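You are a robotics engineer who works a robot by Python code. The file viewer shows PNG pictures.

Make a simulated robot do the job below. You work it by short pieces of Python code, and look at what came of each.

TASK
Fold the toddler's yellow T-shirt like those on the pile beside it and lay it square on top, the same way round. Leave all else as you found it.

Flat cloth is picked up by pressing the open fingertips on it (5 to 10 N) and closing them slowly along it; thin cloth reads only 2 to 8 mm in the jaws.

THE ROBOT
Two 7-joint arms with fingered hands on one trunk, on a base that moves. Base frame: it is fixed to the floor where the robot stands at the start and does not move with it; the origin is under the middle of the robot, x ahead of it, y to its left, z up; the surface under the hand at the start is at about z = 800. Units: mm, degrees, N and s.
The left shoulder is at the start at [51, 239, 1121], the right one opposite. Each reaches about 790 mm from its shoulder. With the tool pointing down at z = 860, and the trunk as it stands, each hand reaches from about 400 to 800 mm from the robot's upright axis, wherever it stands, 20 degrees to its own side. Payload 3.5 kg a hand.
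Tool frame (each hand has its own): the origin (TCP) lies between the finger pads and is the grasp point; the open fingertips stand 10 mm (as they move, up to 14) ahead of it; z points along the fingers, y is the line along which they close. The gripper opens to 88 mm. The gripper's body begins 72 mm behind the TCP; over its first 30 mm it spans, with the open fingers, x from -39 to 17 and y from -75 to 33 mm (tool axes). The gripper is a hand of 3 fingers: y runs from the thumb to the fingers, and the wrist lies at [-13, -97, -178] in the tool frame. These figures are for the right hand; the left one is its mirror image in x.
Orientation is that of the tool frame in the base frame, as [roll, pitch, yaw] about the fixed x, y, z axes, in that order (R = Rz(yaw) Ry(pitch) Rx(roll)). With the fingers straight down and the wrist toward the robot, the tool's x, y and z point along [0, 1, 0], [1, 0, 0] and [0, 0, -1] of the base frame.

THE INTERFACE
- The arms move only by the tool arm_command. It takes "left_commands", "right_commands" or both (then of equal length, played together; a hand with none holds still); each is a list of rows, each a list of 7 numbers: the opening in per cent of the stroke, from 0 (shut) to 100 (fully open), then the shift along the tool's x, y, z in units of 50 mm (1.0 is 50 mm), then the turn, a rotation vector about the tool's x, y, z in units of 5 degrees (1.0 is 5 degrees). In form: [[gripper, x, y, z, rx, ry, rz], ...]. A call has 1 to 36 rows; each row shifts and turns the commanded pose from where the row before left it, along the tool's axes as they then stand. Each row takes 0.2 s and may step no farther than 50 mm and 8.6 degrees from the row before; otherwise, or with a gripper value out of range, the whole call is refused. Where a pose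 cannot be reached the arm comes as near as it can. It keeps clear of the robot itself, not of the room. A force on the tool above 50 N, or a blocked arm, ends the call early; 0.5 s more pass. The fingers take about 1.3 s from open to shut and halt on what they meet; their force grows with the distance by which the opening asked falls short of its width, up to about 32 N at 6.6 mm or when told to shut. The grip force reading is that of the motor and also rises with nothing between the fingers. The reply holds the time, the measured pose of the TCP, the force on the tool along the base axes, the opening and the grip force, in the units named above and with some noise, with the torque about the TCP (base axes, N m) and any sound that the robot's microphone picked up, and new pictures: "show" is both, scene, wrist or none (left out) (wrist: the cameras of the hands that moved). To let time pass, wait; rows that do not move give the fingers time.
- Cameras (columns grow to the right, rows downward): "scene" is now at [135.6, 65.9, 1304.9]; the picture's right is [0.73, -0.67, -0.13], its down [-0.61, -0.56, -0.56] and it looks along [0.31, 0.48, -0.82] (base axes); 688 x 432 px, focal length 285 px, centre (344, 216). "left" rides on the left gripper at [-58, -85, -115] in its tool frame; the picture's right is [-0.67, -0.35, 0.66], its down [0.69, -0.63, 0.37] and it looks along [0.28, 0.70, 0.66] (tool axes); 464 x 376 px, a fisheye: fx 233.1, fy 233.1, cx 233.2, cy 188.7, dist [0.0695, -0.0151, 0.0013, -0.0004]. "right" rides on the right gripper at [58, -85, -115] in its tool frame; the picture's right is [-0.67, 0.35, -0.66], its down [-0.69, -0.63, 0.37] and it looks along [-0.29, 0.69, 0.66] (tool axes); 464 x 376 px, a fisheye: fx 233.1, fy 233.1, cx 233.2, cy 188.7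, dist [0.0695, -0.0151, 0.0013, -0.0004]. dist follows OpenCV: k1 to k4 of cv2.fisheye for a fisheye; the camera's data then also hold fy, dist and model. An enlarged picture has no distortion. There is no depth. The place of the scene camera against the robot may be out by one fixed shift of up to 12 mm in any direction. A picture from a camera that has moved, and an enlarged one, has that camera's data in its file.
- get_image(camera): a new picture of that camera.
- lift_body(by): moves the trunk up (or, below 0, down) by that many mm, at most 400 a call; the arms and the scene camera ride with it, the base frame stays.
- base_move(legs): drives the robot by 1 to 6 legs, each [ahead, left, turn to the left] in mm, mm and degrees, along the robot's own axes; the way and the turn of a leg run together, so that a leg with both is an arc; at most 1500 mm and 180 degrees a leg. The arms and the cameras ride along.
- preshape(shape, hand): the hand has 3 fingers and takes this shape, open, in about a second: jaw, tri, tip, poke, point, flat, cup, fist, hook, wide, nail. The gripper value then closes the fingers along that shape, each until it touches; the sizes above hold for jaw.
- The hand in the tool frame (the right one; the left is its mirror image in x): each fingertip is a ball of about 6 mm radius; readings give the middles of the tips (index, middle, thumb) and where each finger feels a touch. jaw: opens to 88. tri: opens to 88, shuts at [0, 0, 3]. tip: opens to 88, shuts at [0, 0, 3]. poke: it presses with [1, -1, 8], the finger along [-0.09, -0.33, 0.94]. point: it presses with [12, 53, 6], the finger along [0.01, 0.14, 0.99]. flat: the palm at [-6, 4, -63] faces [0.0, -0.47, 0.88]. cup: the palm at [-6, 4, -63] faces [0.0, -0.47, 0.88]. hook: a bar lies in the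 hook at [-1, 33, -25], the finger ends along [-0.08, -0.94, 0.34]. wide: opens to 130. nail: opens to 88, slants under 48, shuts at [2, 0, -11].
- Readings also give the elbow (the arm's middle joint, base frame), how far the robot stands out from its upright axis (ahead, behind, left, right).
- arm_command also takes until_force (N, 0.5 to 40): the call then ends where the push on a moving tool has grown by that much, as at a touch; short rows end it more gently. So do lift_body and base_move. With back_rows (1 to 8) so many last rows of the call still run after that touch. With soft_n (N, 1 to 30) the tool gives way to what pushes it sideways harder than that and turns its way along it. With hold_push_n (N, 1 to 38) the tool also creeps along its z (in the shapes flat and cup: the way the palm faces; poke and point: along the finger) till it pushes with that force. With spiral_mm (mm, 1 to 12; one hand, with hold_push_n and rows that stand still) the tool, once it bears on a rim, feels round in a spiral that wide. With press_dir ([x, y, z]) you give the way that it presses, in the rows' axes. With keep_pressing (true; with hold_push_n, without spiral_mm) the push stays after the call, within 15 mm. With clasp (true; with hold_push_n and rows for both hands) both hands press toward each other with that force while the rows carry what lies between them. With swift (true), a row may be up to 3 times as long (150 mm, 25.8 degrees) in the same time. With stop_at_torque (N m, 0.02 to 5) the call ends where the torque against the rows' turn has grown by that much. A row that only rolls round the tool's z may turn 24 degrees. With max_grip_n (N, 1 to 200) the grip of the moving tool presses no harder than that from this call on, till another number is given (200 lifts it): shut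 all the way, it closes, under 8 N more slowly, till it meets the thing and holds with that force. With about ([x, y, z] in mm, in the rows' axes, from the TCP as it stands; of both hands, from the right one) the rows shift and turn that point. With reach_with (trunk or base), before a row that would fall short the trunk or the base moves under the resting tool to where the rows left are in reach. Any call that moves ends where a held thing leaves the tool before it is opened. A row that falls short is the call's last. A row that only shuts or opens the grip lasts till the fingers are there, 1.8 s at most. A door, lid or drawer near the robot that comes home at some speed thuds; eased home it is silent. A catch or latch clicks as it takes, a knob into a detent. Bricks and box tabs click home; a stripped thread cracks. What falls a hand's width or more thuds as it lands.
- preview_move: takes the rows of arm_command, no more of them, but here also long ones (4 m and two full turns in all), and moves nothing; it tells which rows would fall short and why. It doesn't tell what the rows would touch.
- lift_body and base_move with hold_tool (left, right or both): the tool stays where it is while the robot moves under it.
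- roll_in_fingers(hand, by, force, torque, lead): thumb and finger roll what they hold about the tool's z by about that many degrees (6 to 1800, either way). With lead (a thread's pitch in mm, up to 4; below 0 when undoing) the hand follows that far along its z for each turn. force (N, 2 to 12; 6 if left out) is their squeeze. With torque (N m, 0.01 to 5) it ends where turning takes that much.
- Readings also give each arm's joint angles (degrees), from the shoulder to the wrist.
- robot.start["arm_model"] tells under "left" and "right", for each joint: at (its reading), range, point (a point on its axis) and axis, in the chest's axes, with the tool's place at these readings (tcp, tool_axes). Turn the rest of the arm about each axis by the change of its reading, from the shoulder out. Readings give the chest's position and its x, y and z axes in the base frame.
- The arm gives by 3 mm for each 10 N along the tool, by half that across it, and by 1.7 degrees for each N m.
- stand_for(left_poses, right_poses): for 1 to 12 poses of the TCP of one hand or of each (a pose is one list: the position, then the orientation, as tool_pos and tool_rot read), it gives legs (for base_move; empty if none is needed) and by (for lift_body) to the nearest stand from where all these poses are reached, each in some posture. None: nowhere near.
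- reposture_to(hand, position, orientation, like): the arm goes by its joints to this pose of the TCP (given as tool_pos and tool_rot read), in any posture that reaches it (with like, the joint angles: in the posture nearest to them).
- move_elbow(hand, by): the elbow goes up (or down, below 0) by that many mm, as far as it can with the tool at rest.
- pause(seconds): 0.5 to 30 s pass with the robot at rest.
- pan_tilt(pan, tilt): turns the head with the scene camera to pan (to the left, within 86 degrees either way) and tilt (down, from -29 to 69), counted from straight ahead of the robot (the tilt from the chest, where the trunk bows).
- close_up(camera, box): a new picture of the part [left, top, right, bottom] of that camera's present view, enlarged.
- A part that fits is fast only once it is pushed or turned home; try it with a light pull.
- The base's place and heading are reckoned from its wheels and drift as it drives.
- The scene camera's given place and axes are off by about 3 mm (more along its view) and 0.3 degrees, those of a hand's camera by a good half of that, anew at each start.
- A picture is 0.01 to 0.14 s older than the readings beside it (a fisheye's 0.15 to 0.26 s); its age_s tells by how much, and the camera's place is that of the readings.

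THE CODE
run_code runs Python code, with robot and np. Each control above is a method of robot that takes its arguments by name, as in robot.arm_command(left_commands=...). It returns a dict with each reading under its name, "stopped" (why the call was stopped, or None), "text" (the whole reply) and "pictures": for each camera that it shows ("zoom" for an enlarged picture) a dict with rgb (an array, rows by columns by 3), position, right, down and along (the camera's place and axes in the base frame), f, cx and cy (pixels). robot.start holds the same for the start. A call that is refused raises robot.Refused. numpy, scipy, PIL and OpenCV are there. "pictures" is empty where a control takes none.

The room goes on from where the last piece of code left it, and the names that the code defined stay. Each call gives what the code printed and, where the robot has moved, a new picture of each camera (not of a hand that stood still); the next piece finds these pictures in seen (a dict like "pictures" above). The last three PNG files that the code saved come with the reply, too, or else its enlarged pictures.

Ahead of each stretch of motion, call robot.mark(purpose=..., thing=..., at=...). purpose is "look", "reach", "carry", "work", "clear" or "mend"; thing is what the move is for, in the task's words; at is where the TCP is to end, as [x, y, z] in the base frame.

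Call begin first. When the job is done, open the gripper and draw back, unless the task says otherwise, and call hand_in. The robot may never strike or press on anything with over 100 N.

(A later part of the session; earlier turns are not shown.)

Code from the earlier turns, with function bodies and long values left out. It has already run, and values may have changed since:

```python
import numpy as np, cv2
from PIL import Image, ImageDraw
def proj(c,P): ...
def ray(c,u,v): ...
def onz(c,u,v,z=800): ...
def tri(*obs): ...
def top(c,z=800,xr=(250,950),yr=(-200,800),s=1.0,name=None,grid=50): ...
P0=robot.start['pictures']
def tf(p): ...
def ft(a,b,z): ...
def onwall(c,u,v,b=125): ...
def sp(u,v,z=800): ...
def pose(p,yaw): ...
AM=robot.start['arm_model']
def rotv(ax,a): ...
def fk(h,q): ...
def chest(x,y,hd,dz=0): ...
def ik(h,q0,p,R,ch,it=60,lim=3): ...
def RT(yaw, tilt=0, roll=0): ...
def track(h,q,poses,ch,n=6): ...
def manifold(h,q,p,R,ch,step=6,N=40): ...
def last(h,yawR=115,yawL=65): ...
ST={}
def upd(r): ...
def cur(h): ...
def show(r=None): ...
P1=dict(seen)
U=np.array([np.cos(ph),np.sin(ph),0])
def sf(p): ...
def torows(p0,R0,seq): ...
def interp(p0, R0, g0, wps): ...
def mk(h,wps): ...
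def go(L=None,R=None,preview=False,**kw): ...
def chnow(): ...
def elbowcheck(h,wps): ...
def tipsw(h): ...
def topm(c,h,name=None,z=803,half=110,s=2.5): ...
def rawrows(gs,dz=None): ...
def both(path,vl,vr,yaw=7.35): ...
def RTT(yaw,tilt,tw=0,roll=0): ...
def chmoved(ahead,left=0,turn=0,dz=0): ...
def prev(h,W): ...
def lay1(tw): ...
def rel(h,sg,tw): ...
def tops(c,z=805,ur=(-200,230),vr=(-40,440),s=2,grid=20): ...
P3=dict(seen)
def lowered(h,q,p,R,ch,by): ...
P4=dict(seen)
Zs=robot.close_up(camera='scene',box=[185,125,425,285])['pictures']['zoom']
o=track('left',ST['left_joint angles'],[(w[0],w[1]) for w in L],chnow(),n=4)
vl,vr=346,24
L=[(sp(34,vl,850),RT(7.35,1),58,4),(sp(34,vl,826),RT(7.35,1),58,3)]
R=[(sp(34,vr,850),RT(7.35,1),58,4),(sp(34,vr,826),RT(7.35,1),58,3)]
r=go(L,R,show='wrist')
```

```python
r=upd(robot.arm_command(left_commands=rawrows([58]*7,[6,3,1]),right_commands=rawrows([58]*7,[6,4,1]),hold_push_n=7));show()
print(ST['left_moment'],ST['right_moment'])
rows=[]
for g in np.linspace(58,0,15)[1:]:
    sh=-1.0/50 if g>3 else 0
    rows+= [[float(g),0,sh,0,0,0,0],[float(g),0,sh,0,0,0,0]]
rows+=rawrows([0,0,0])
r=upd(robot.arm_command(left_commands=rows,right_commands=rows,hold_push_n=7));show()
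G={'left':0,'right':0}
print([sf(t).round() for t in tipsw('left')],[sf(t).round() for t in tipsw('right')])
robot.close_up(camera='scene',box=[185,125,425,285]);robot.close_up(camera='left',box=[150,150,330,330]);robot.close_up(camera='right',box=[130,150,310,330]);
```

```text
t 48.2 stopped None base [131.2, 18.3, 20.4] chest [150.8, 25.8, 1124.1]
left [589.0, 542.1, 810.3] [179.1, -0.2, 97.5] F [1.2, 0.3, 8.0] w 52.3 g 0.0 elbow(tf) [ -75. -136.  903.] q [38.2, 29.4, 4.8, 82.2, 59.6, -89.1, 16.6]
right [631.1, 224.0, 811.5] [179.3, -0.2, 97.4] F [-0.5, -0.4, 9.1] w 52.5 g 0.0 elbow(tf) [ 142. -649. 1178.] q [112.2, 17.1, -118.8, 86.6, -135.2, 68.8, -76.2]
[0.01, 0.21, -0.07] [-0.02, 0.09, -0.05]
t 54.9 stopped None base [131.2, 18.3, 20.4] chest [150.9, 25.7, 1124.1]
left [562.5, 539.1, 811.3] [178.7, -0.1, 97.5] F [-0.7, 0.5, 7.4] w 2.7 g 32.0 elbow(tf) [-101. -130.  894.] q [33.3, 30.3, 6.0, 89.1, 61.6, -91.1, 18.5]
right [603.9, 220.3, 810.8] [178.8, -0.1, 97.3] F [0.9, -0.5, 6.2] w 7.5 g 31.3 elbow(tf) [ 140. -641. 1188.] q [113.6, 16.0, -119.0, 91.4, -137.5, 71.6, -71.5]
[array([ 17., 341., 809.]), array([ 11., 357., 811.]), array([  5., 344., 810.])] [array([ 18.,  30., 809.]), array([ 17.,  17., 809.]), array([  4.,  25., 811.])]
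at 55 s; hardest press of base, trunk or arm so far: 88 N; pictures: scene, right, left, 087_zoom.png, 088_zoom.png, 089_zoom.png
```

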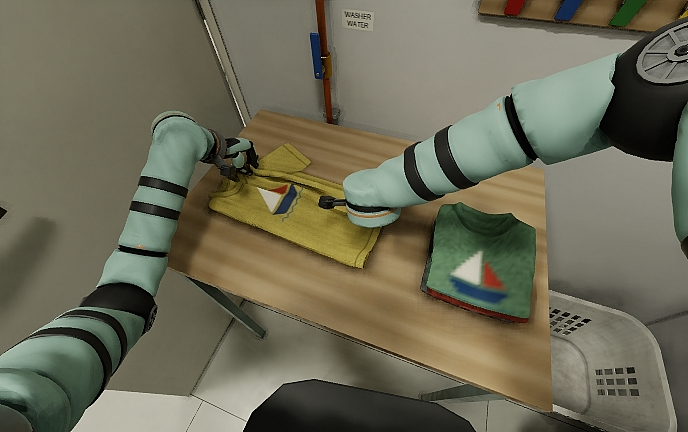

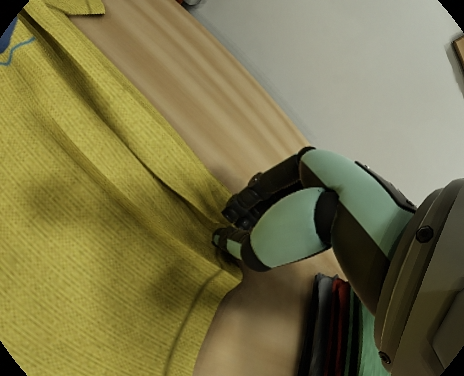

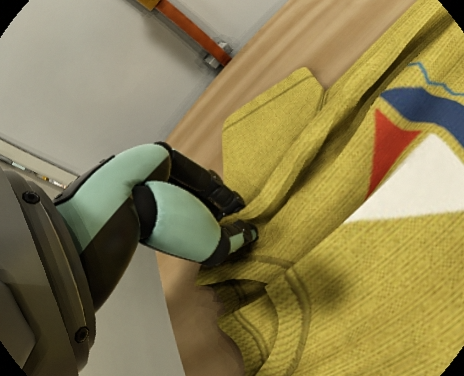

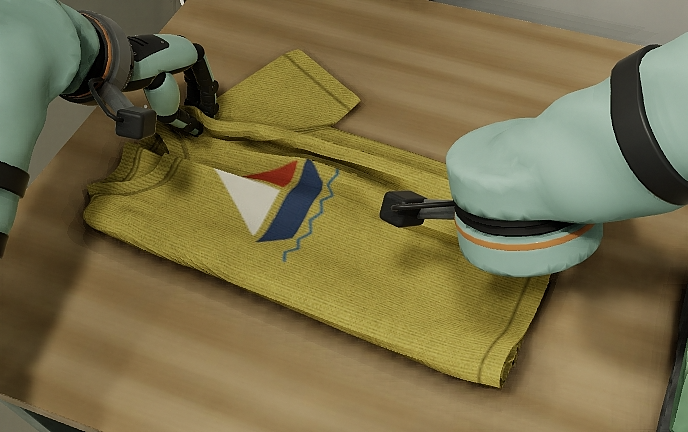

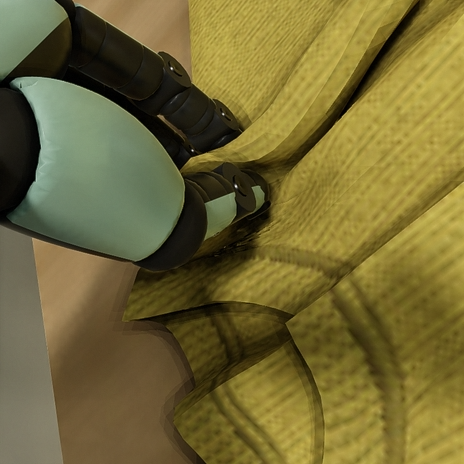

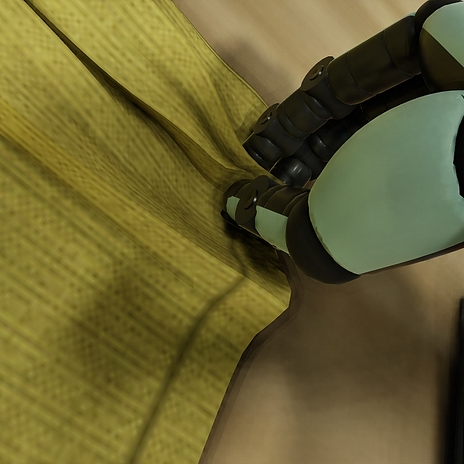

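```python
P5=dict(seen)
robot.close_up(camera='left',box=[200,185,285,260]);robot.close_up(camera='right',box=[185,180,270,270]);
Zs=robot.close_up(camera='scene',box=[185,125,425,285])['pictures']['zoom']
a=robot.close_up(camera='left',box=[200,185,285,260])['pictures']['zoom'];b=robot.close_up(camera='right',box=[185,180,270,270])['pictures']['zoom']
Image.fromarray(a['rgb']).save('a.png');Image.fromarray(b['rgb']).save('b.png');Image.fromarray(tops(Zs,z=804)).save('c.png')
print(r['text'])
```

```text
t: 54.9
left_tool_pos: [562.5, 539.1, 811.3]
left_tool_rot: [178.7, -0.1, 97.5]
left_wrist_force: [-0.7, 0.5, 7.4]
left_mean force: [-0.13, 0.88, 7.23]
left_moment: [-0.05, -0.08, -0.02]
left_width: 2.7
left_grip_force: 32.0
left_shape: jaw
left_fingertips: [[-5.5, 9.5, 3.0], [10.4, 3.7, 0.5], [-2.7, -2.7, 1.2]]
left_joint angles: [33.3, 30.3, 6.0, 89.1, 61.6, -91.1, 18.5]
left_elbow: [206.5, 444.6, 893.8]
right_tool_pos: [603.9, 220.3, 810.8]
right_tool_rot: [178.8, -0.1, 97.3]
right_wrist_force: [0.9, -0.5, 6.2]
right_mean force: [1.69, -0.09, 7.38]
right_moment: [0.02, -0.01, 0.0]
right_width: 7.5
right_grip_force: 31.3
right_shape: jaw
right_fingertips: [[5.0, 10.3, 2.2], [-8.2, 9.3, 2.3], [0.3, -3.6, -0.2]]
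right_joint angles: [113.6, 16.0, -119.0, 91.4, -137.5, 71.6, -71.5]
right_elbow: [541.8, -9.2, 1188.1]
left joints allow a turn about the tool's z of: [90.0, -150.0]
right joints allow a turn about the tool's z of: [90.0, -170.0]
trunk travel left (down, up): [-202.0, 253.0]
robot x, y, heading: [131.2, 18.3, 20.4]
stands out: [631.0, 253.0, 439.0, 304.0]
chest position: [150.9, 25.7, 1124.1]
chest axes: [[0.9231, 0.3451, -0.1697], [-0.3502, 0.9367, -0.0005], [0.1588, 0.0599, 0.9855]]
head pan, tilt: [10.0, 46.0]
hardest press of base, trunk or arm so far: 88 N
stops so far: 1
at 55 s; hardest press of base, trunk or arm so far: 88 N; pictures: a.png, b.png, c.png
```

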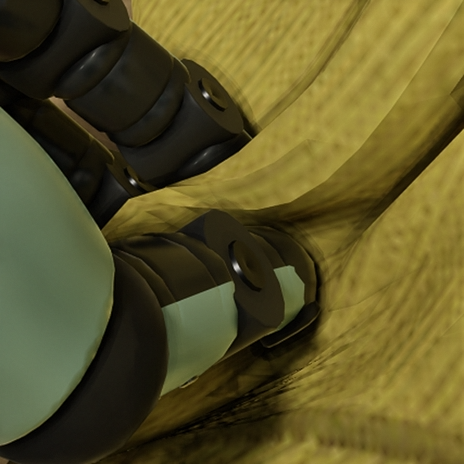

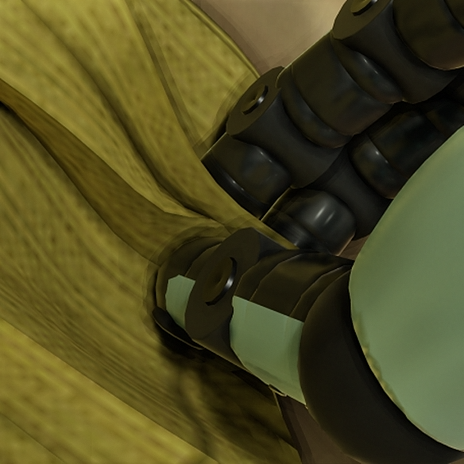

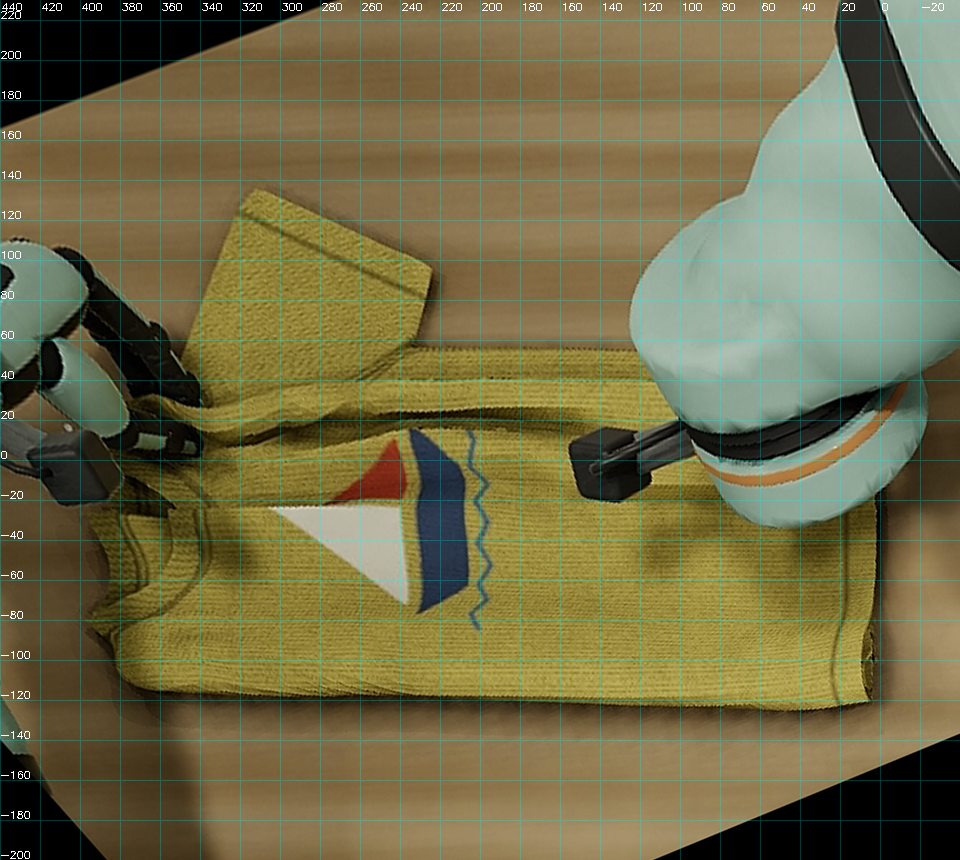

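```python
vl,vr=sf(cur('left')[0])[1],sf(cur('right')[0])[1];print(vl,vr)
L,R=both([(2,832,0,-1,0,3),(-45,890,2,-8,0,5),(-90,925,2.5,-15,0,4),(-127,941,2.5,-22,0,4)],vl,vr)
elbowcheck('left',L);elbowcheck('right',R)
robot.mark(purpose='work',thing='fold the far side of the yellow T-shirt under',at=L[-1][0].round().tolist())
r=go(L,R)
Za=robot.close_up(camera='scene',box=[140,125,420,310])['pictures']['zoom']
```

```text
346.5018994708133 25.025113381615885
left max elbow b -26.0 forearm b -27.0 min z 898.0 914.0 err 0.2 end q [  36.   60.    0.  107.  117. -136.   65.] [-134.  -26. 1002.]
right max elbow b -644.0 forearm b -571.0 min z 1190.0 1132.0 err 0.1 end q [ 125.   28. -100.  108. -107.   79.  -87.] [ 126. -686. 1270.]
t 58.7 stopped None base [131.2, 18.3, 20.4] chest [151.1, 28.0, 1123.1]
left [429.5, 524.8, 937.1] [-157.6, -0.3, 97.3] F [-0.1, -0.9, -0.2] w 0.8 g 32.4 elbow(tf) [-133.  -25.  999.] q [35.8, 60.5, -0.5, 107.8, 117.5, -136.5, 65.9]
right [471.0, 202.1, 936.2] [-157.7, 0.1, 97.5] F [-0.3, 0.4, 0.1] w 6.2 g 31.8 elbow(tf) [ 127. -689. 1274.] q [125.2, 28.9, -100.7, 108.8, -106.5, 78.4, -86.5]
at 59 s; hardest press of base, trunk or arm so far: 88 N; pictures: scene, right, left, 097_zoom.png
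```

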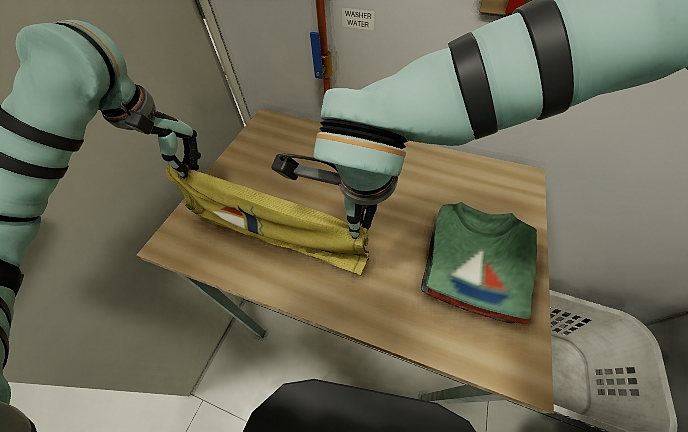

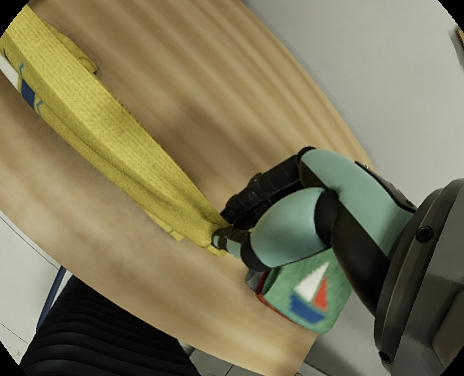

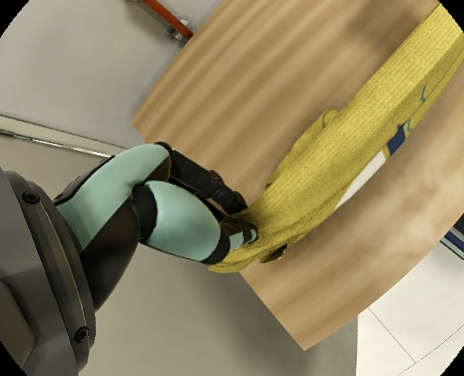

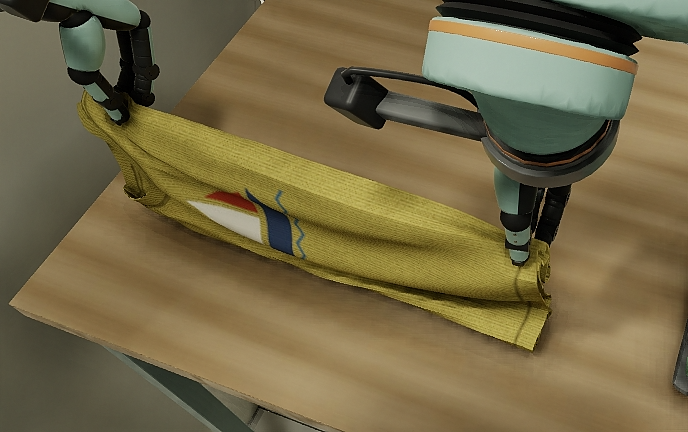

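```python
P6=dict(seen)
Zb=robot.close_up(camera='left',box=[190,90,420,280])['pictures']['zoom']
Zc=robot.close_up(camera='right',box=[0,0,280,280])['pictures']['zoom']
Zd=robot.close_up(camera='scene',box=[320,210,400,285])['pictures']['zoom']
print(ST['left_fingertips'],ST['right_fingertips'])
print(sf(onz(Za,532,349,803)),sf(onz(Za,160,213,806)),sf(onz(P6['left'],335,110,806)),sf(onz(P6['right'],98,68,806)))
print(sf(tri((P6['left'],335,110),(P6['right'],98,68))[0]))
```

```text
[[-6.7, 8.5, 4.1], [9.4, 2.9, 0.9], [-2.7, -2.7, 1.2]] [[4.8, 9.2, 3.1], [-8.2, 9.3, 2.3], [0.4, -4.0, 1.4]]
[-132.04346881    6.27919767  803.        ] [-139.27006943  372.46517205  806.        ] [-63.1389579  218.14528415 806.        ] [-56.35778734 224.62089267 806.        ]
[-62.74132124 219.90700963 813.99558095]
at 59 s; hardest press of base, trunk or arm so far: 88 N; pictures: 099_zoom.png, 100_zoom.png, 101_zoom.png
```

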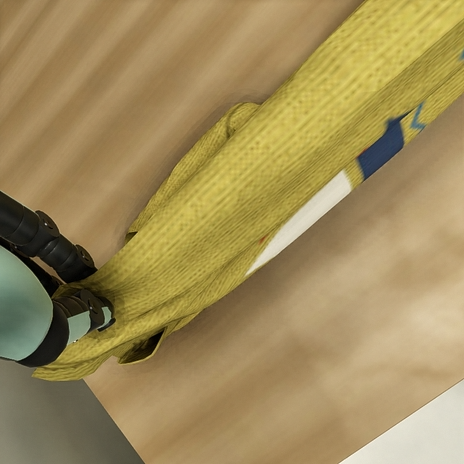

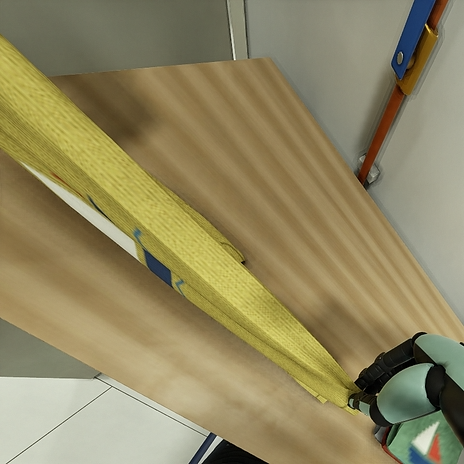

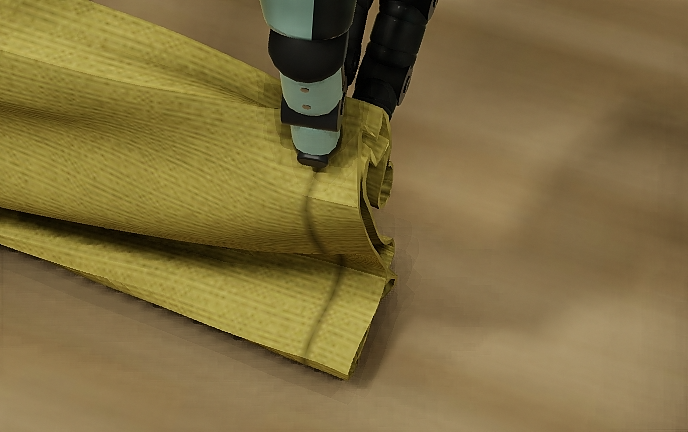

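```python
Ze=robot.close_up(camera='right',box=[140,180,250,270])['pictures']['zoom']
Zf=robot.close_up(camera='left',box=[200,205,320,300])['pictures']['zoom']
Zg=robot.close_up(camera='scene',box=[155,150,255,235])['pictures']['zoom']
p,e=tri((Zd,347,379),(Zc,325,402));print(sf(p),e)
p,e=tri((Za,127,193),(Zb,120,361));print(sf(p),e)
p,e=tri((Za,188,202),(Zb,247,274));print('mast',sf(p),e)
```

```text
[-133.81646651    4.86430031  803.08447869] [0.841611062660624, 0.8416110626603278]
[-137.76557351  403.73202955  819.78779301] [0.2930152780481851, 0.2930152780480978]
mast [-149.51177956  297.23252319  876.69593998] [0.32695593355560654, 0.32695593355567154]
at 59 s; hardest press of base, trunk or arm so far: 88 N; pictures: 102_zoom.png, 103_zoom.png, 104_zoom.png
```

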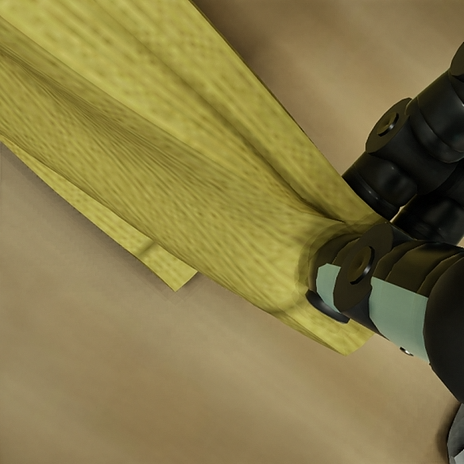

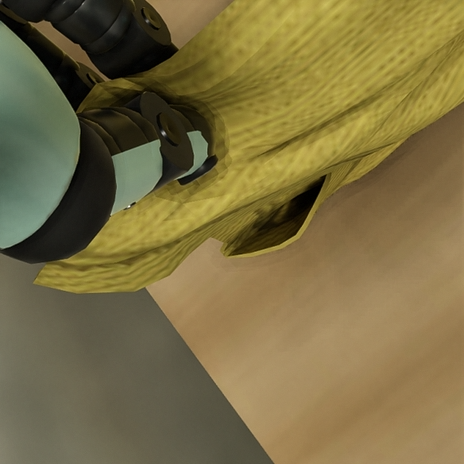

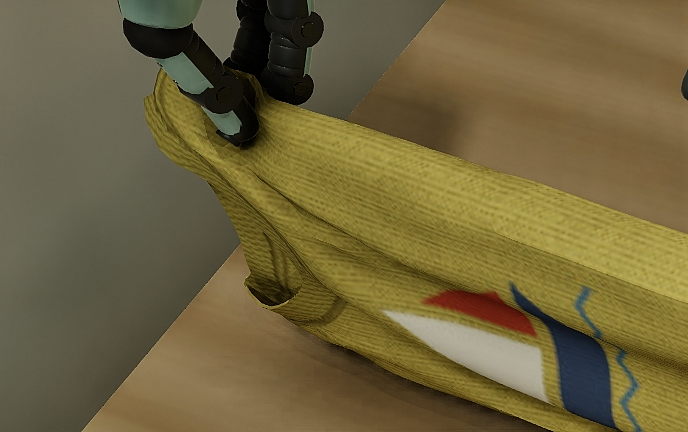

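```python
p2=[(-106,931,2.5,-29,0,3),(-74,891,2.5,-36,0,4),(-46,852,2.5,-39,0,4),(-26,831,2.5,-39,0,3)]
L,R=both(p2,vl,vr)
elbowcheck('left',L);go(L,R,preview=True)
robot.mark(purpose='work',thing='fold the far side of the yellow T-shirt under',at=sp(9,vl,819).round().tolist())
r=go(L,R)
Za=robot.close_up(camera='scene',box=[170,135,410,295])['pictures']['zoom']
```

```text
left max elbow b -26.0 forearm b -28.0 min z 986.0 987.0 err 0.2 end q [  57.   38.  -15.   60.   92. -133.   44.] [ -12. -115.  987.]
every row is in reach
left fingertips at the last pose, as now bent (base frame): [[535.0, 531.0, 823.0], [530.0, 547.0, 829.0], [527.0, 534.0, 833.0]]
right fingertips at the last pose, as now bent (base frame): [[576.0, 218.0, 825.0], [578.0, 205.0, 826.0], [568.0, 213.0, 835.0]]
t 62.8 stopped None base [131.2, 18.3, 20.4] chest [153.0, 28.0, 1122.8]
left [530.9, 538.5, 829.7] [-141.1, 0.2, 97.4] F [0.6, 0.3, -0.3] w 0.7 g 31.9 elbow(tf) [ -16. -104.  997.] q [57.3, 41.3, -19.6, 61.8, 95.6, -129.8, 45.1]
right [573.0, 214.3, 832.1] [-141.2, 0.2, 97.3] F [-0.3, 0.6, 1.2] w 6.1 g 31.9 elbow(tf) [ 155. -686. 1157.] q [104.6, 23.9, -103.5, 74.4, -94.0, 75.2, -121.6]
at 63 s; hardest press of base, trunk or arm so far: 88 N; pictures: scene, right, left, 107_zoom.png
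```

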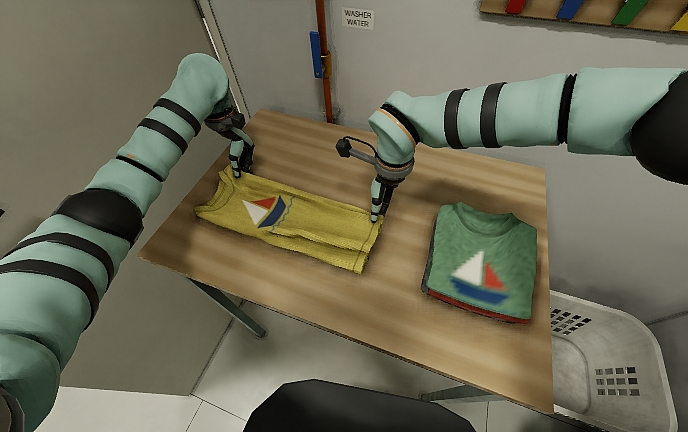

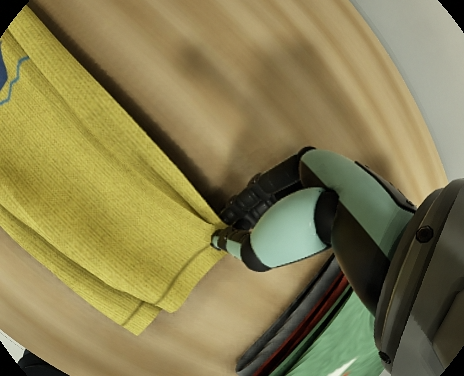

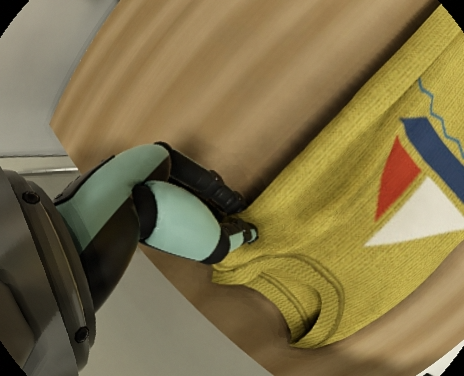

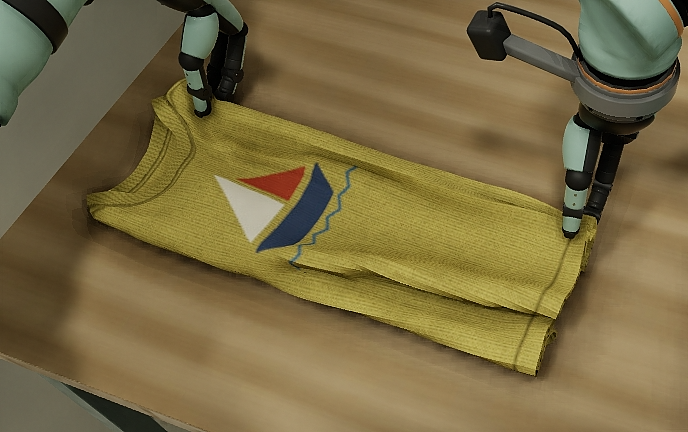

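```python
p3=[(-10,821,2.5,-39,0,3),(8,819,2.5,-39,0,4)]
L,R=both(p3,vl,vr)
r=go(L,R)
Za=robot.close_up(camera='scene',box=[170,135,410,295])['pictures']['zoom']
Image.fromarray(Za['rgb']).save('a.png');Image.fromarray(tops(Za,z=810,ur=(-180,100))).save('b.png')
print([sf(t).round() for t in tipsw('left')],[sf(t).round() for t in tipsw('right')])
```

```text
t 65.5 stopped None base [131.3, 18.3, 20.4] chest [153.4, 28.0, 1122.7]
left [562.4, 537.7, 821.6] [-141.0, 0.3, 97.4] F [-0.4, -0.4, 0.2] w 0.7 g 32.2 elbow(tf) [  14. -131. 1009.] q [64.2, 36.5, -21.0, 47.7, 87.5, -122.1, 35.7]
right [603.5, 216.5, 820.4] [-141.0, -0.1, 97.4] F [0.8, 0.8, 0.2] w 6.1 g 31.9 elbow(tf) [ 156. -681. 1136.] q [102.1, 21.9, -103.6, 65.1, -92.5, 76.1, -129.6]
[array([ 11., 338., 813.]), array([  9., 355., 819.]), array([  5., 343., 823.])] [array([ 11.,  27., 813.]), array([ 12.,  13., 814.]), array([  2.,  23., 823.])]
at 66 s; hardest press of base, trunk or arm so far: 88 N; pictures: scene, right, left, a.png, b.png
```

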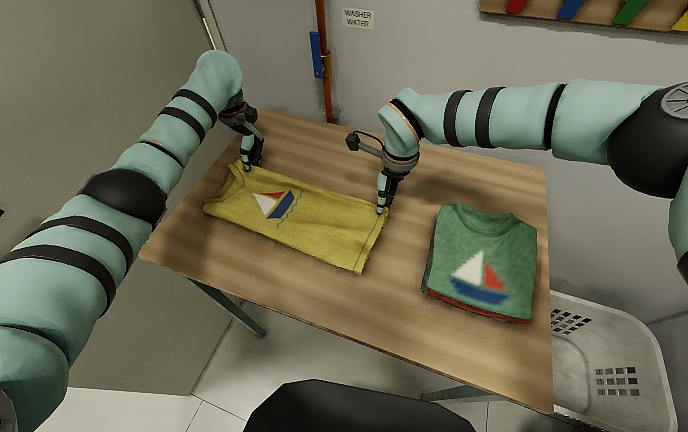

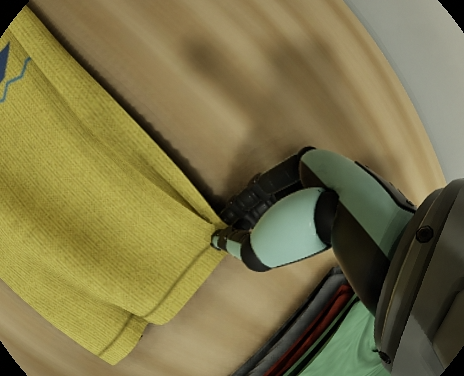

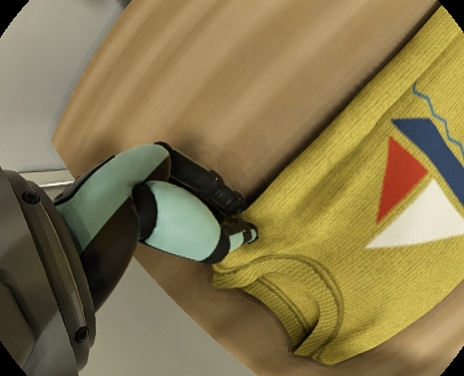

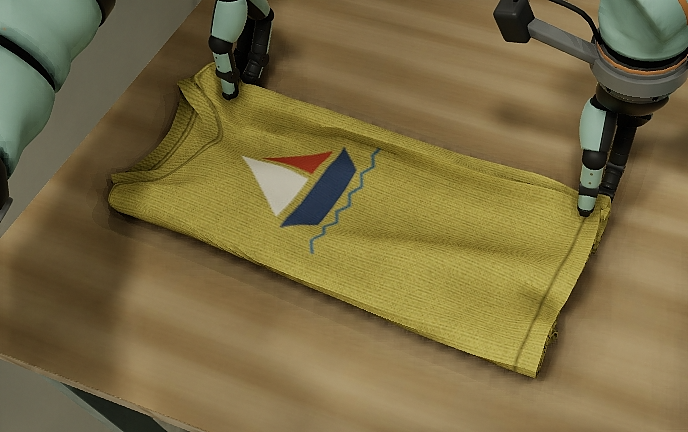

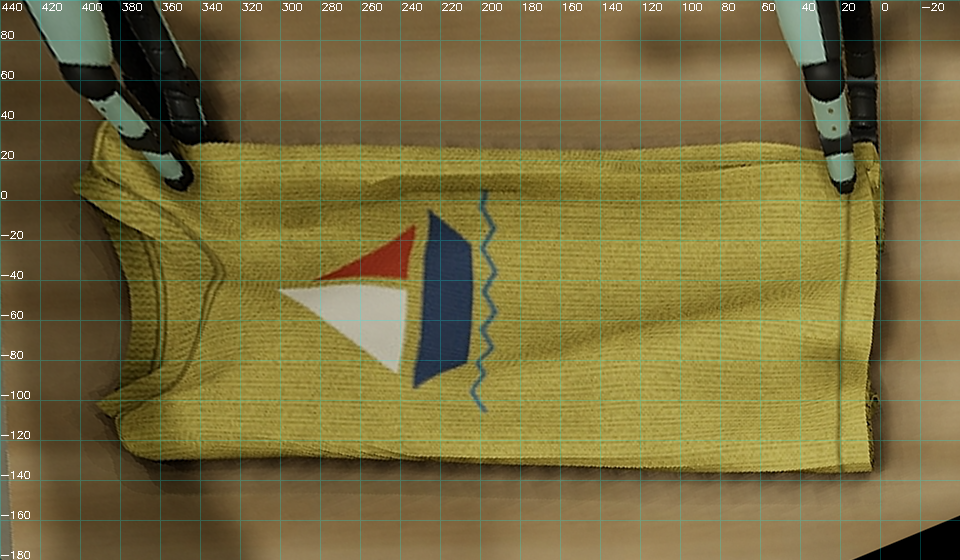

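```python
def rel2(h,du):
    p,R=cur(h);p0=p+du*U+[0,0,-2];p1=p0-R[:,1]*15+[0,0,1]
    return [(p0,R,0,2),(p1,R,42,3),(p1,R,42,2),(p1+24*U+[0,0,1],RT(7.35,-32),42,3),(p1+40*U+[0,0,12],RT(7.35,-18),42,3),(p1+25*U+[0,0,65],RT(7.35,0),42,4)]
L=rel2('left',4);R=rel2('right',7)
elbowcheck('left',L);go(L,R,preview=True)
robot.mark(purpose='clear',thing='yellow T-shirt, far fold',at=L[-1][0].round().tolist())
r=go(L,R)
Za=robot.close_up(camera='scene',box=[170,135,410,295])['pictures']['zoom']
Image.fromarray(Za['rgb']).save('a.png');Image.fromarray(tops(Za,z=812,ur=(-180,100))).save('b.png')
```

```text
left max elbow b -70.0 forearm b -62.0 min z 965.0 989.0 err 0.3 end q [ 43.  47.  -7.  90.  77. -94.  33.] [-78. -70. 965.]
every row is in reach
left fingertips at the last pose, as now bent (base frame): [[589.0, 537.0, 890.0], [581.0, 552.0, 893.0], [577.0, 539.0, 893.0]]
right fingertips at the last pose, as now bent (base frame): [[630.0, 224.0, 891.0], [632.0, 212.0, 891.0], [618.0, 219.0, 892.0]]
t 69.6 stopped None base [131.2, 18.3, 20.4] chest [153.0, 28.0, 1123.0]
left [579.0, 541.2, 894.0] [-179.9, -0.5, 97.0] F [0.2, -0.1, 0.6] w 33.4 g 0.0 elbow(tf) [-79. -74. 963.] q [42.8, 45.8, -5.8, 90.3, 76.4, -95.7, 32.9]
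right [627.4, 219.2, 892.8] [179.8, -0.2, 97.3] F [-0.9, 0.9, -0.1] w 35.9 g 0.1 elbow(tf) [ 134. -670. 1244.] q [122.2, 24.4, -115.3, 95.0, -127.9, 71.8, -81.9]
at 70 s; hardest press of base, trunk or arm so far: 88 N; pictures: scene, right, left, a.png, b.png
```

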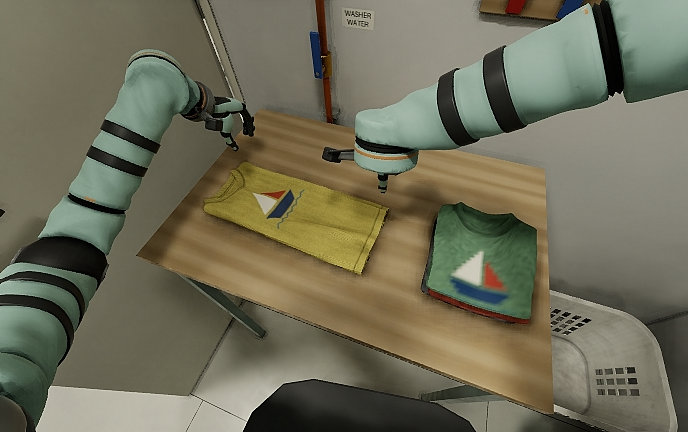

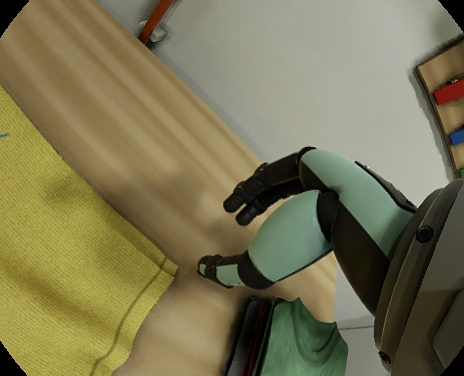

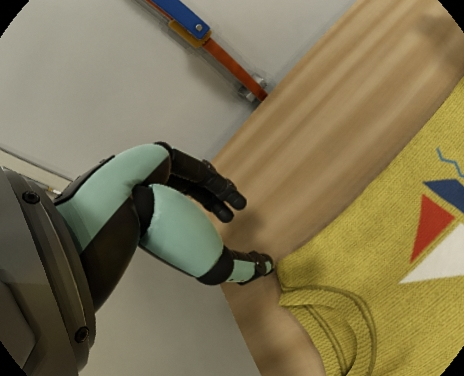

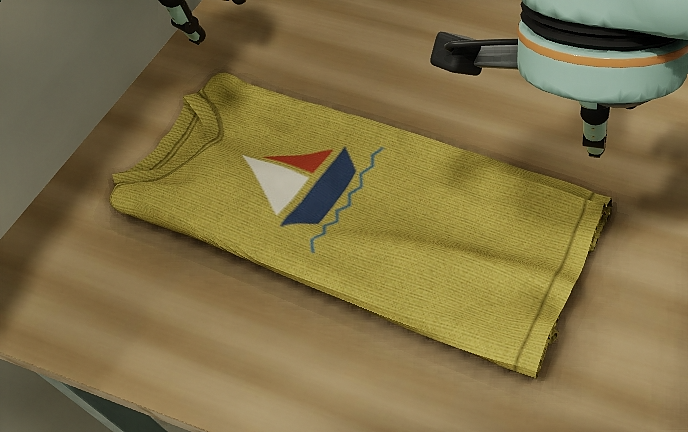

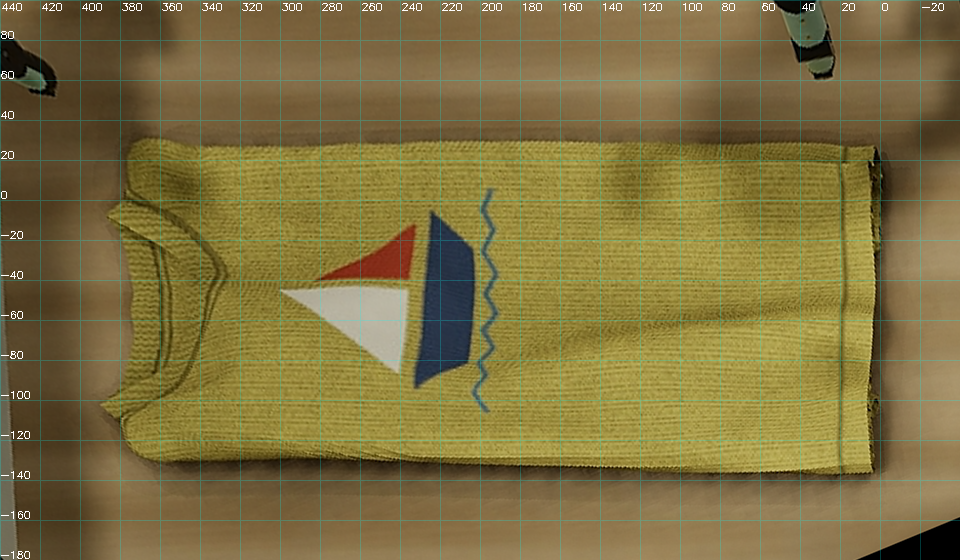

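```python
P7=dict(seen)
zh=robot.close_up(camera='scene',box=[335,195,405,280])['pictures']['zoom']
zr=robot.close_up(camera='right',box=[70,240,200,376])['pictures']['zoom']
zl=robot.close_up(camera='left',box=[270,130,464,376])['pictures']['zoom']
for n,o in dict(mast=[(Za,243,156),(P7['left'],400,283)],redtip=[(Za,264,159),(P7['left'],412,263)],redtop=[(Za,333,150),(P7['left'],424,194)],hull=[(Za,344,147),(P7['left'],422,181)],wave=[(Za,382,148),(P7['left'],438,149)],neck=[(Za,219,143),(P7['left'],367,321)],hemfar=[(Za,611,198),(P7['right'],179,266)]).items():
    p,e=tri(*o);print(n,sf(p).round(),np.round(e,1))
```

```text
mast [-52. 293. 821.] [0.9 0.9]
redtip [-46. 278. 818.] [0.9 0.9]
redtop [-13. 233. 811.] [1.2 1.2]
hull [ -5. 226. 810.] [0.1 0.1]
wave [  4. 195. 812.] [1.2 1.2]
neck [-54. 322. 826.] [8.1 8.1]
hemfar [ 28.   3. 810.] [0.3 0.3]
at 70 s; hardest press of base, trunk or arm so far: 88 N; pictures: 116_zoom.png, 117_zoom.png, 118_zoom.png
```

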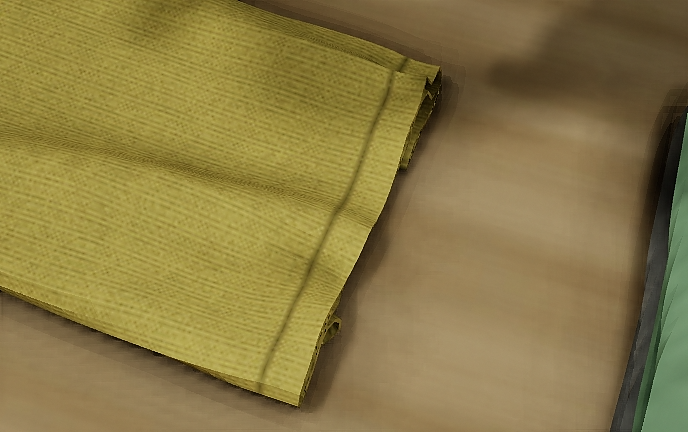

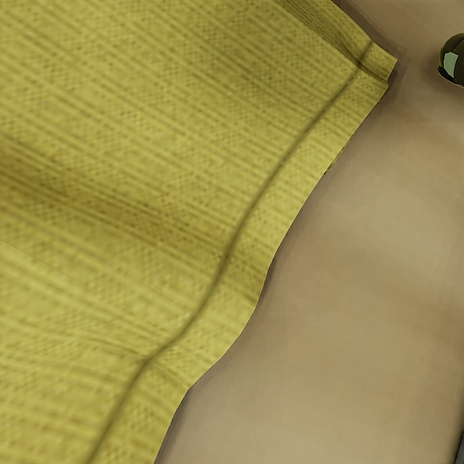

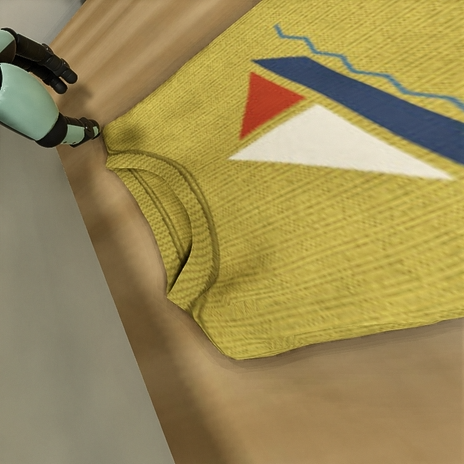

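```python
def pair(c,z,ang,half=56,yw=18,ro=6,tilt=0):
    d=np.array([-np.sin(np.radians(ang)),np.cos(np.radians(ang)),0]);c=np.array([c[0],c[1],z])
    out={}
    for h,s in (('left',1),('right',-1)):
        out[h]=(c+s*half*d, RT(ang,tilt)@rotv([0,0,1],np.radians(s*yw))@rotv([0,1,0],np.radians(-s*ro)))
    return out
pk=pair(sp(-52,194),815,97.35)
for h in pk: print(h,sf(pk[h][0]).round(),'wrist',sf(pk[h][0]+pk[h][1]@np.array([13 if h=='left' else -13,-97,-178])).round(),'cam',sf(pk[h][0]+pk[h][1]@np.array([-58 if h=='left' else 58,-85,-115])).round())
def chs(a,b,hd,dz=0):
    P=ft(a,b,0);return chest(P[0],P[1],11.2+hd,dz)
print('now',tf([*ST['robot x, y, heading'][:2],0]))
def margin(h,q):
    rg=np.array(AM[h]['range']);return np.minimum(q-rg[:,0],rg[:,1]-q).min()
for st in [(-257,-533,9),(-260,-540,25),(-260,-560,35),(-260,-600,45),(-240,-620,55)]:
    ch=chs(*st);print(st)
    for h,q0 in (('left',ST['left_joint angles']),('right',[64,23,-33,58,95,-82,-23]),('right',[109,24,-144,58,-142,-40,-84])):
        m=[x for x in manifold(h,q0,*pk[h],ch) if x[1]<1 and x[2][3][2]>900]
        if not m: print('  ',h,'none');continue
        b=max(m,key=lambda x:margin(h,x[0]));print('  ',h,len(m),b[0].round(),round(margin(h,b[0])),tf(b[2][3]).round())
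```

```text
left [-108.  194.  815.] wrist [-168.  111.  991.] cam [-91.  99. 935.]
right [  4. 194. 815.] wrist [ 64. 111. 991.] cam [-13.  99. 935.]
now [-257.39837441 -533.87190116    0.        ]
(-257, -533, 9)
   left none
   right none
   right none
(-260, -540, 25)
   left 2 [  48.   22.  -46.  108.   73. -157.  166.] 6 [-132. -151.  904.]
   right 37 [ 80.  20. -64.  49. 120. -68. -26.] 43 [ 177. -597. 1035.]
   right 5 [ 108.   14. -137.   48. -150.  -48.  -68.] 10 [ 161. -540. 1143.]
(-260, -560, 35)
   left 20 [  54.   15.  -50.   98.   61. -140.  148.] 24 [-157. -179.  918.]
   right 42 [ 70.  32. -54.  63. 109. -70. -15.] 55 [ 208. -614. 1012.]
   right 5 [ 109.   28. -136.   63. -154.  -37.  -72.] 10 [ 197. -541. 1169.]
(-260, -600, 45)
   left 32 [  66.   13.  -59.   87.   59. -121.  137.] 35 [-180. -204.  961.]
   right 63 [ 62.  38. -43.  68. 103. -73.  -9.] 61 [ 223. -620.  993.]
   right 5 [ 108.   38. -137.   68. -155.  -32.  -73.] 9 [ 217. -543. 1178.]
(-240, -620, 55)
   left 35 [  84.   12.  -80.   80.   68. -101.  137.] 35 [-181. -211. 1040.]
   right 57 [ 47.  40. -23.  82.  93. -83.   1.] 62 [ 240. -621.  949.]
   right 5 [ 109.   51. -139.   82. -156.  -22.  -79.] 8 [ 256. -536. 1199.]
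at 70 s; hardest press of base, trunk or arm so far: 88 N; pictures: none, as the robot has not moved
```

```python
ims=[]
for c,b in ((P6['right'],(131.2,18.3)),(P6['left'],(131.2,18.3)),(P0['right'],(0,0)),(P1['right'],(62,57.6))):
    im=top(c,z=200,xr=(b[0]-100,b[0]+600),yr=(b[1]-350,b[1]+350),s=0.7,grid=100)
    for rr in (250,300): cv2.circle(im,(int(350*.7),int(600*.7)),int(rr*.7),(255,0,0),1)
    ims.append(im)
Image.fromarray(np.vstack([np.hstack(ims[:2]),np.hstack(ims[2:])])).save('a.png')
print('leg foot',tf(onz(P7['scene'],423,399,0)),tf(onz(P3['scene'],440,371,0)))
for uv in [(243,432),(283,383),(310,379),(440,403),(475,432)]:
    print([ (rotv([0,0,1],np.radians(-20.4))@(onz(P7['scene'],*uv,z)-[131.2,18.3,0])).round() for z in (300,600,850)])
```

```text
leg foot [  20.871696   -730.15853243    0.        ] [   4.60556892 -736.41381517    0.        ]
[array([ 58., 320., 300.]), array([ 90., 230., 600.]), array([116., 155., 850.])]
[array([193., 242., 300.]), array([185., 175., 600.]), array([178., 119., 850.])]
[array([218., 163., 300.]), array([202., 120., 600.]), array([189.,  83., 850.])]
[array([ 224., -228.,  300.]), array([ 206., -155.,  600.]), array([192., -94., 850.])]
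[array([ 172., -323.,  300.]), array([ 170., -222.,  600.]), array([ 168., -137.,  850.])]
at 70 s; hardest press of base, trunk or arm so far: 88 N; pictures: a.png
```

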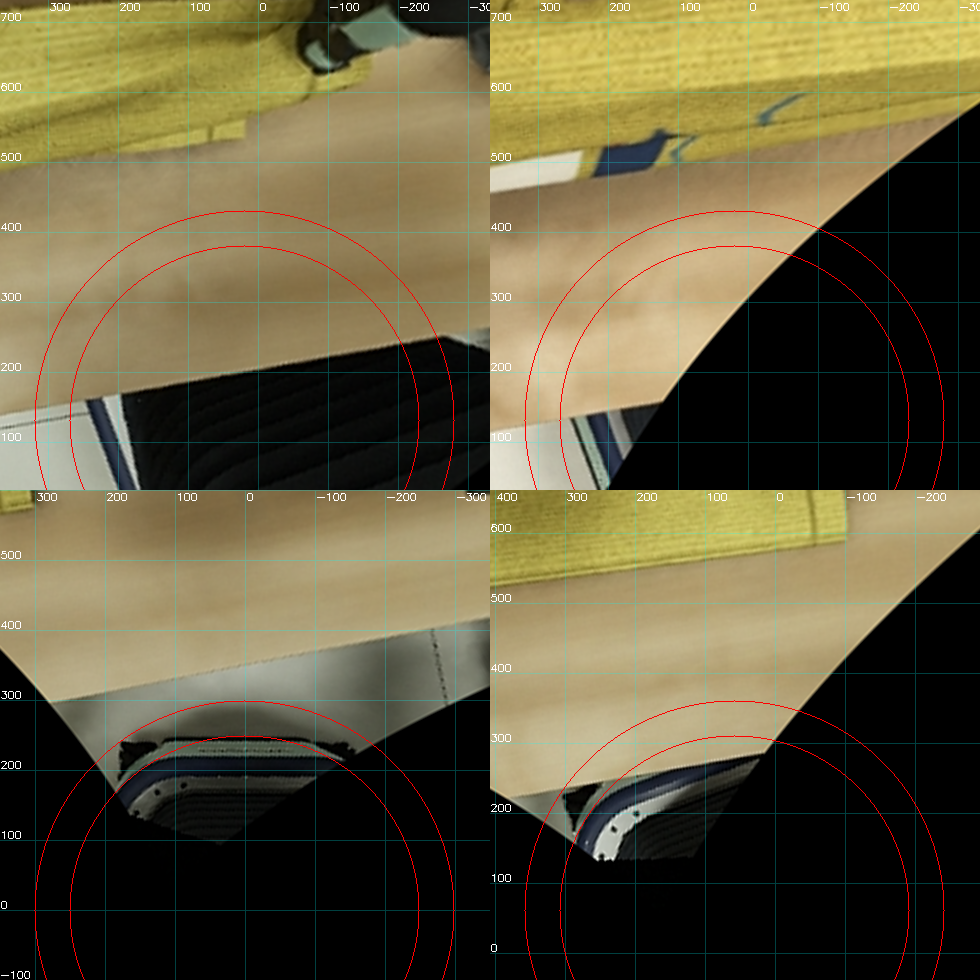

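```python
def sim3(A,B,qs,lift=235,verbose=True):
    chA=chs(*A);chB=chs(*B,lift);res={}
    PC=ft(0,-636,0)
    way=[(ft(250,-640,0),1050,35,0),(ft(325,-638,0),1035,9.5,0),(ft(290,-637,0),1005,9.5,8),(ft(210,-636,0),930,9.5,20),(ft(150,-636,0),880,9.5,28),(ft(128,-636,0),868,9.5,30),(ft(90,-636,0),885,9.5,20)]
    for h in ('left','right'):
        q,e,pts=ik(h,qs[h],*pk[h],chA,it=200)
        if verbose:print(h,'pick',q.round(),round(e),tf(pts[3]).round(),tf(pts[4]).round())
        o=track(h,q,[pair(c,z,ang,tilt=t)[h] for c,z,ang,t in way],chB,n=6)
        for q,e,pts in o:
            if verbose:print('    ',q.round(),round(e),round(margin(h,q)),tf(pts[3]).round())
for A,B in [((-275,-565,40),(-350,-610,0))]:
    sim3(A,B,{'left':[60,14,-54,92,60,-130,142],'right':[66,35,-48,65,106,-72,-12]})
    sim3(A,B,{'left':[52,0,-35,92,35,-130,122],'right':[60,25,-25,65,90,-85,-12]})
```

```text
left pick [  62.   11.  -55.   89.   59. -130.  142.] 0 [-169. -187.  943.] [ -80. -222.  946.]
     [ 66.  27. -58.  89.  55. -94. 105.] 0 50 [  -9. -315. 1215.]
     [ 75.  22. -58.  52.  69. -56.  42.] 0 45 [  13. -355. 1250.]
     [ 66.  27. -60.  70.  48. -53.  59.] 0 50 [ -10. -315. 1214.]
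     [ 45.  27. -59.  84.   8. -50.  76.] 0 50 [ -86. -288. 1132.]
     [ 31.  23. -59.  85. -23. -46.  88.] 0 46 [-155. -290. 1087.]
     [ 26.  22. -59.  85. -32. -45.  92.] 0 45 [-177. -291. 1078.]
     [ 26.  26. -60.  98.  -9. -56.  81.] 0 46 [-179. -270. 1084.]
right pick [ 65.  37. -47.  66. 107. -73. -14.] 0 [ 205. -614. 1002.] [ 254. -532.  989.]
     [ 67.  36. -52.  71.  87. -62.  16.] 0 59 [  -9. -950. 1240.]
     [ 70.  29. -55.  60.  68. -59.  46.] 0 52 [   3. -912. 1242.]
     [ 61.  33. -56.  76.  48. -55.  60.] 0 56 [ -25. -946. 1207.]
     [ 40.  32. -55.  89.   8. -51.  75.] 0 55 [-107. -966. 1129.]
     [ 25.  28. -54.  89. -24. -45.  86.] 0 51 [-180. -959. 1087.]
     [ 21.  26. -54.  89. -33. -44.  90.] 0 49 [-203. -957. 1078.]
     [ 21.  31. -55. 102. -10. -54.  80.] 0 42 [-205. -981. 1088.]
left pick [  49.   -1.  -38.   88.   35. -130.  122.] 0 [-184. -256.  892.] [ -91. -274.  908.]
     [  55.   17.  -40.   88.   45. -102.   93.] 0 40 [ -42. -345. 1160.]
     [ 70.  17. -42.  51.  61. -63.  38.] 0 40 [   3. -368. 1224.]
     [ 58.  22. -45.  69.  44. -59.  49.] 0 45 [ -29. -330. 1179.]
     [ 38.  21. -47.  84.   8. -49.  61.] 0 44 [-116. -306. 1104.]
     [ 23.  17. -47.  84. -24. -39.  71.] 0 40 [-192. -313. 1067.]
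     [ 18.  16. -46.  85. -34. -36.  74.] 0 39 [-218. -316. 1060.]
     [ 18.  20. -49.  97.  -9. -51.  65.] 0 43 [-221. -294. 1065.]
right pick [ 58.  26. -25.  65.  95. -89. -11.] 0 [ 174. -597.  958.] [ 230. -520.  954.]
     [ 57.  24. -28.  70.  76. -79.  14.] 0 47 [ -29. -914. 1185.]
     [ 62.  19. -29.  60.  55. -71.  37.] 0 42 [ -17. -881. 1194.]
     [ 50.  21. -32.  75.  42. -65.  43.] 0 44 [ -58. -908. 1149.]
     [ 29.  20. -36.  88.  10. -49.  50.] 0 43 [-156. -925. 1085.]
     [ 14.  15. -34.  89. -21. -33.  55.] 0 38 [-237. -910. 1057.]
     [  9.  13. -33.  89. -31. -28.  56.] 0 36 [-266. -901. 1052.]
     [  8.  19. -37. 101.  -7. -46.  52.] 0 42 [-269. -931. 1059.]
at 70 s; hardest press of base, trunk or arm so far: 88 N; pictures: none, as the robot has not moved
```

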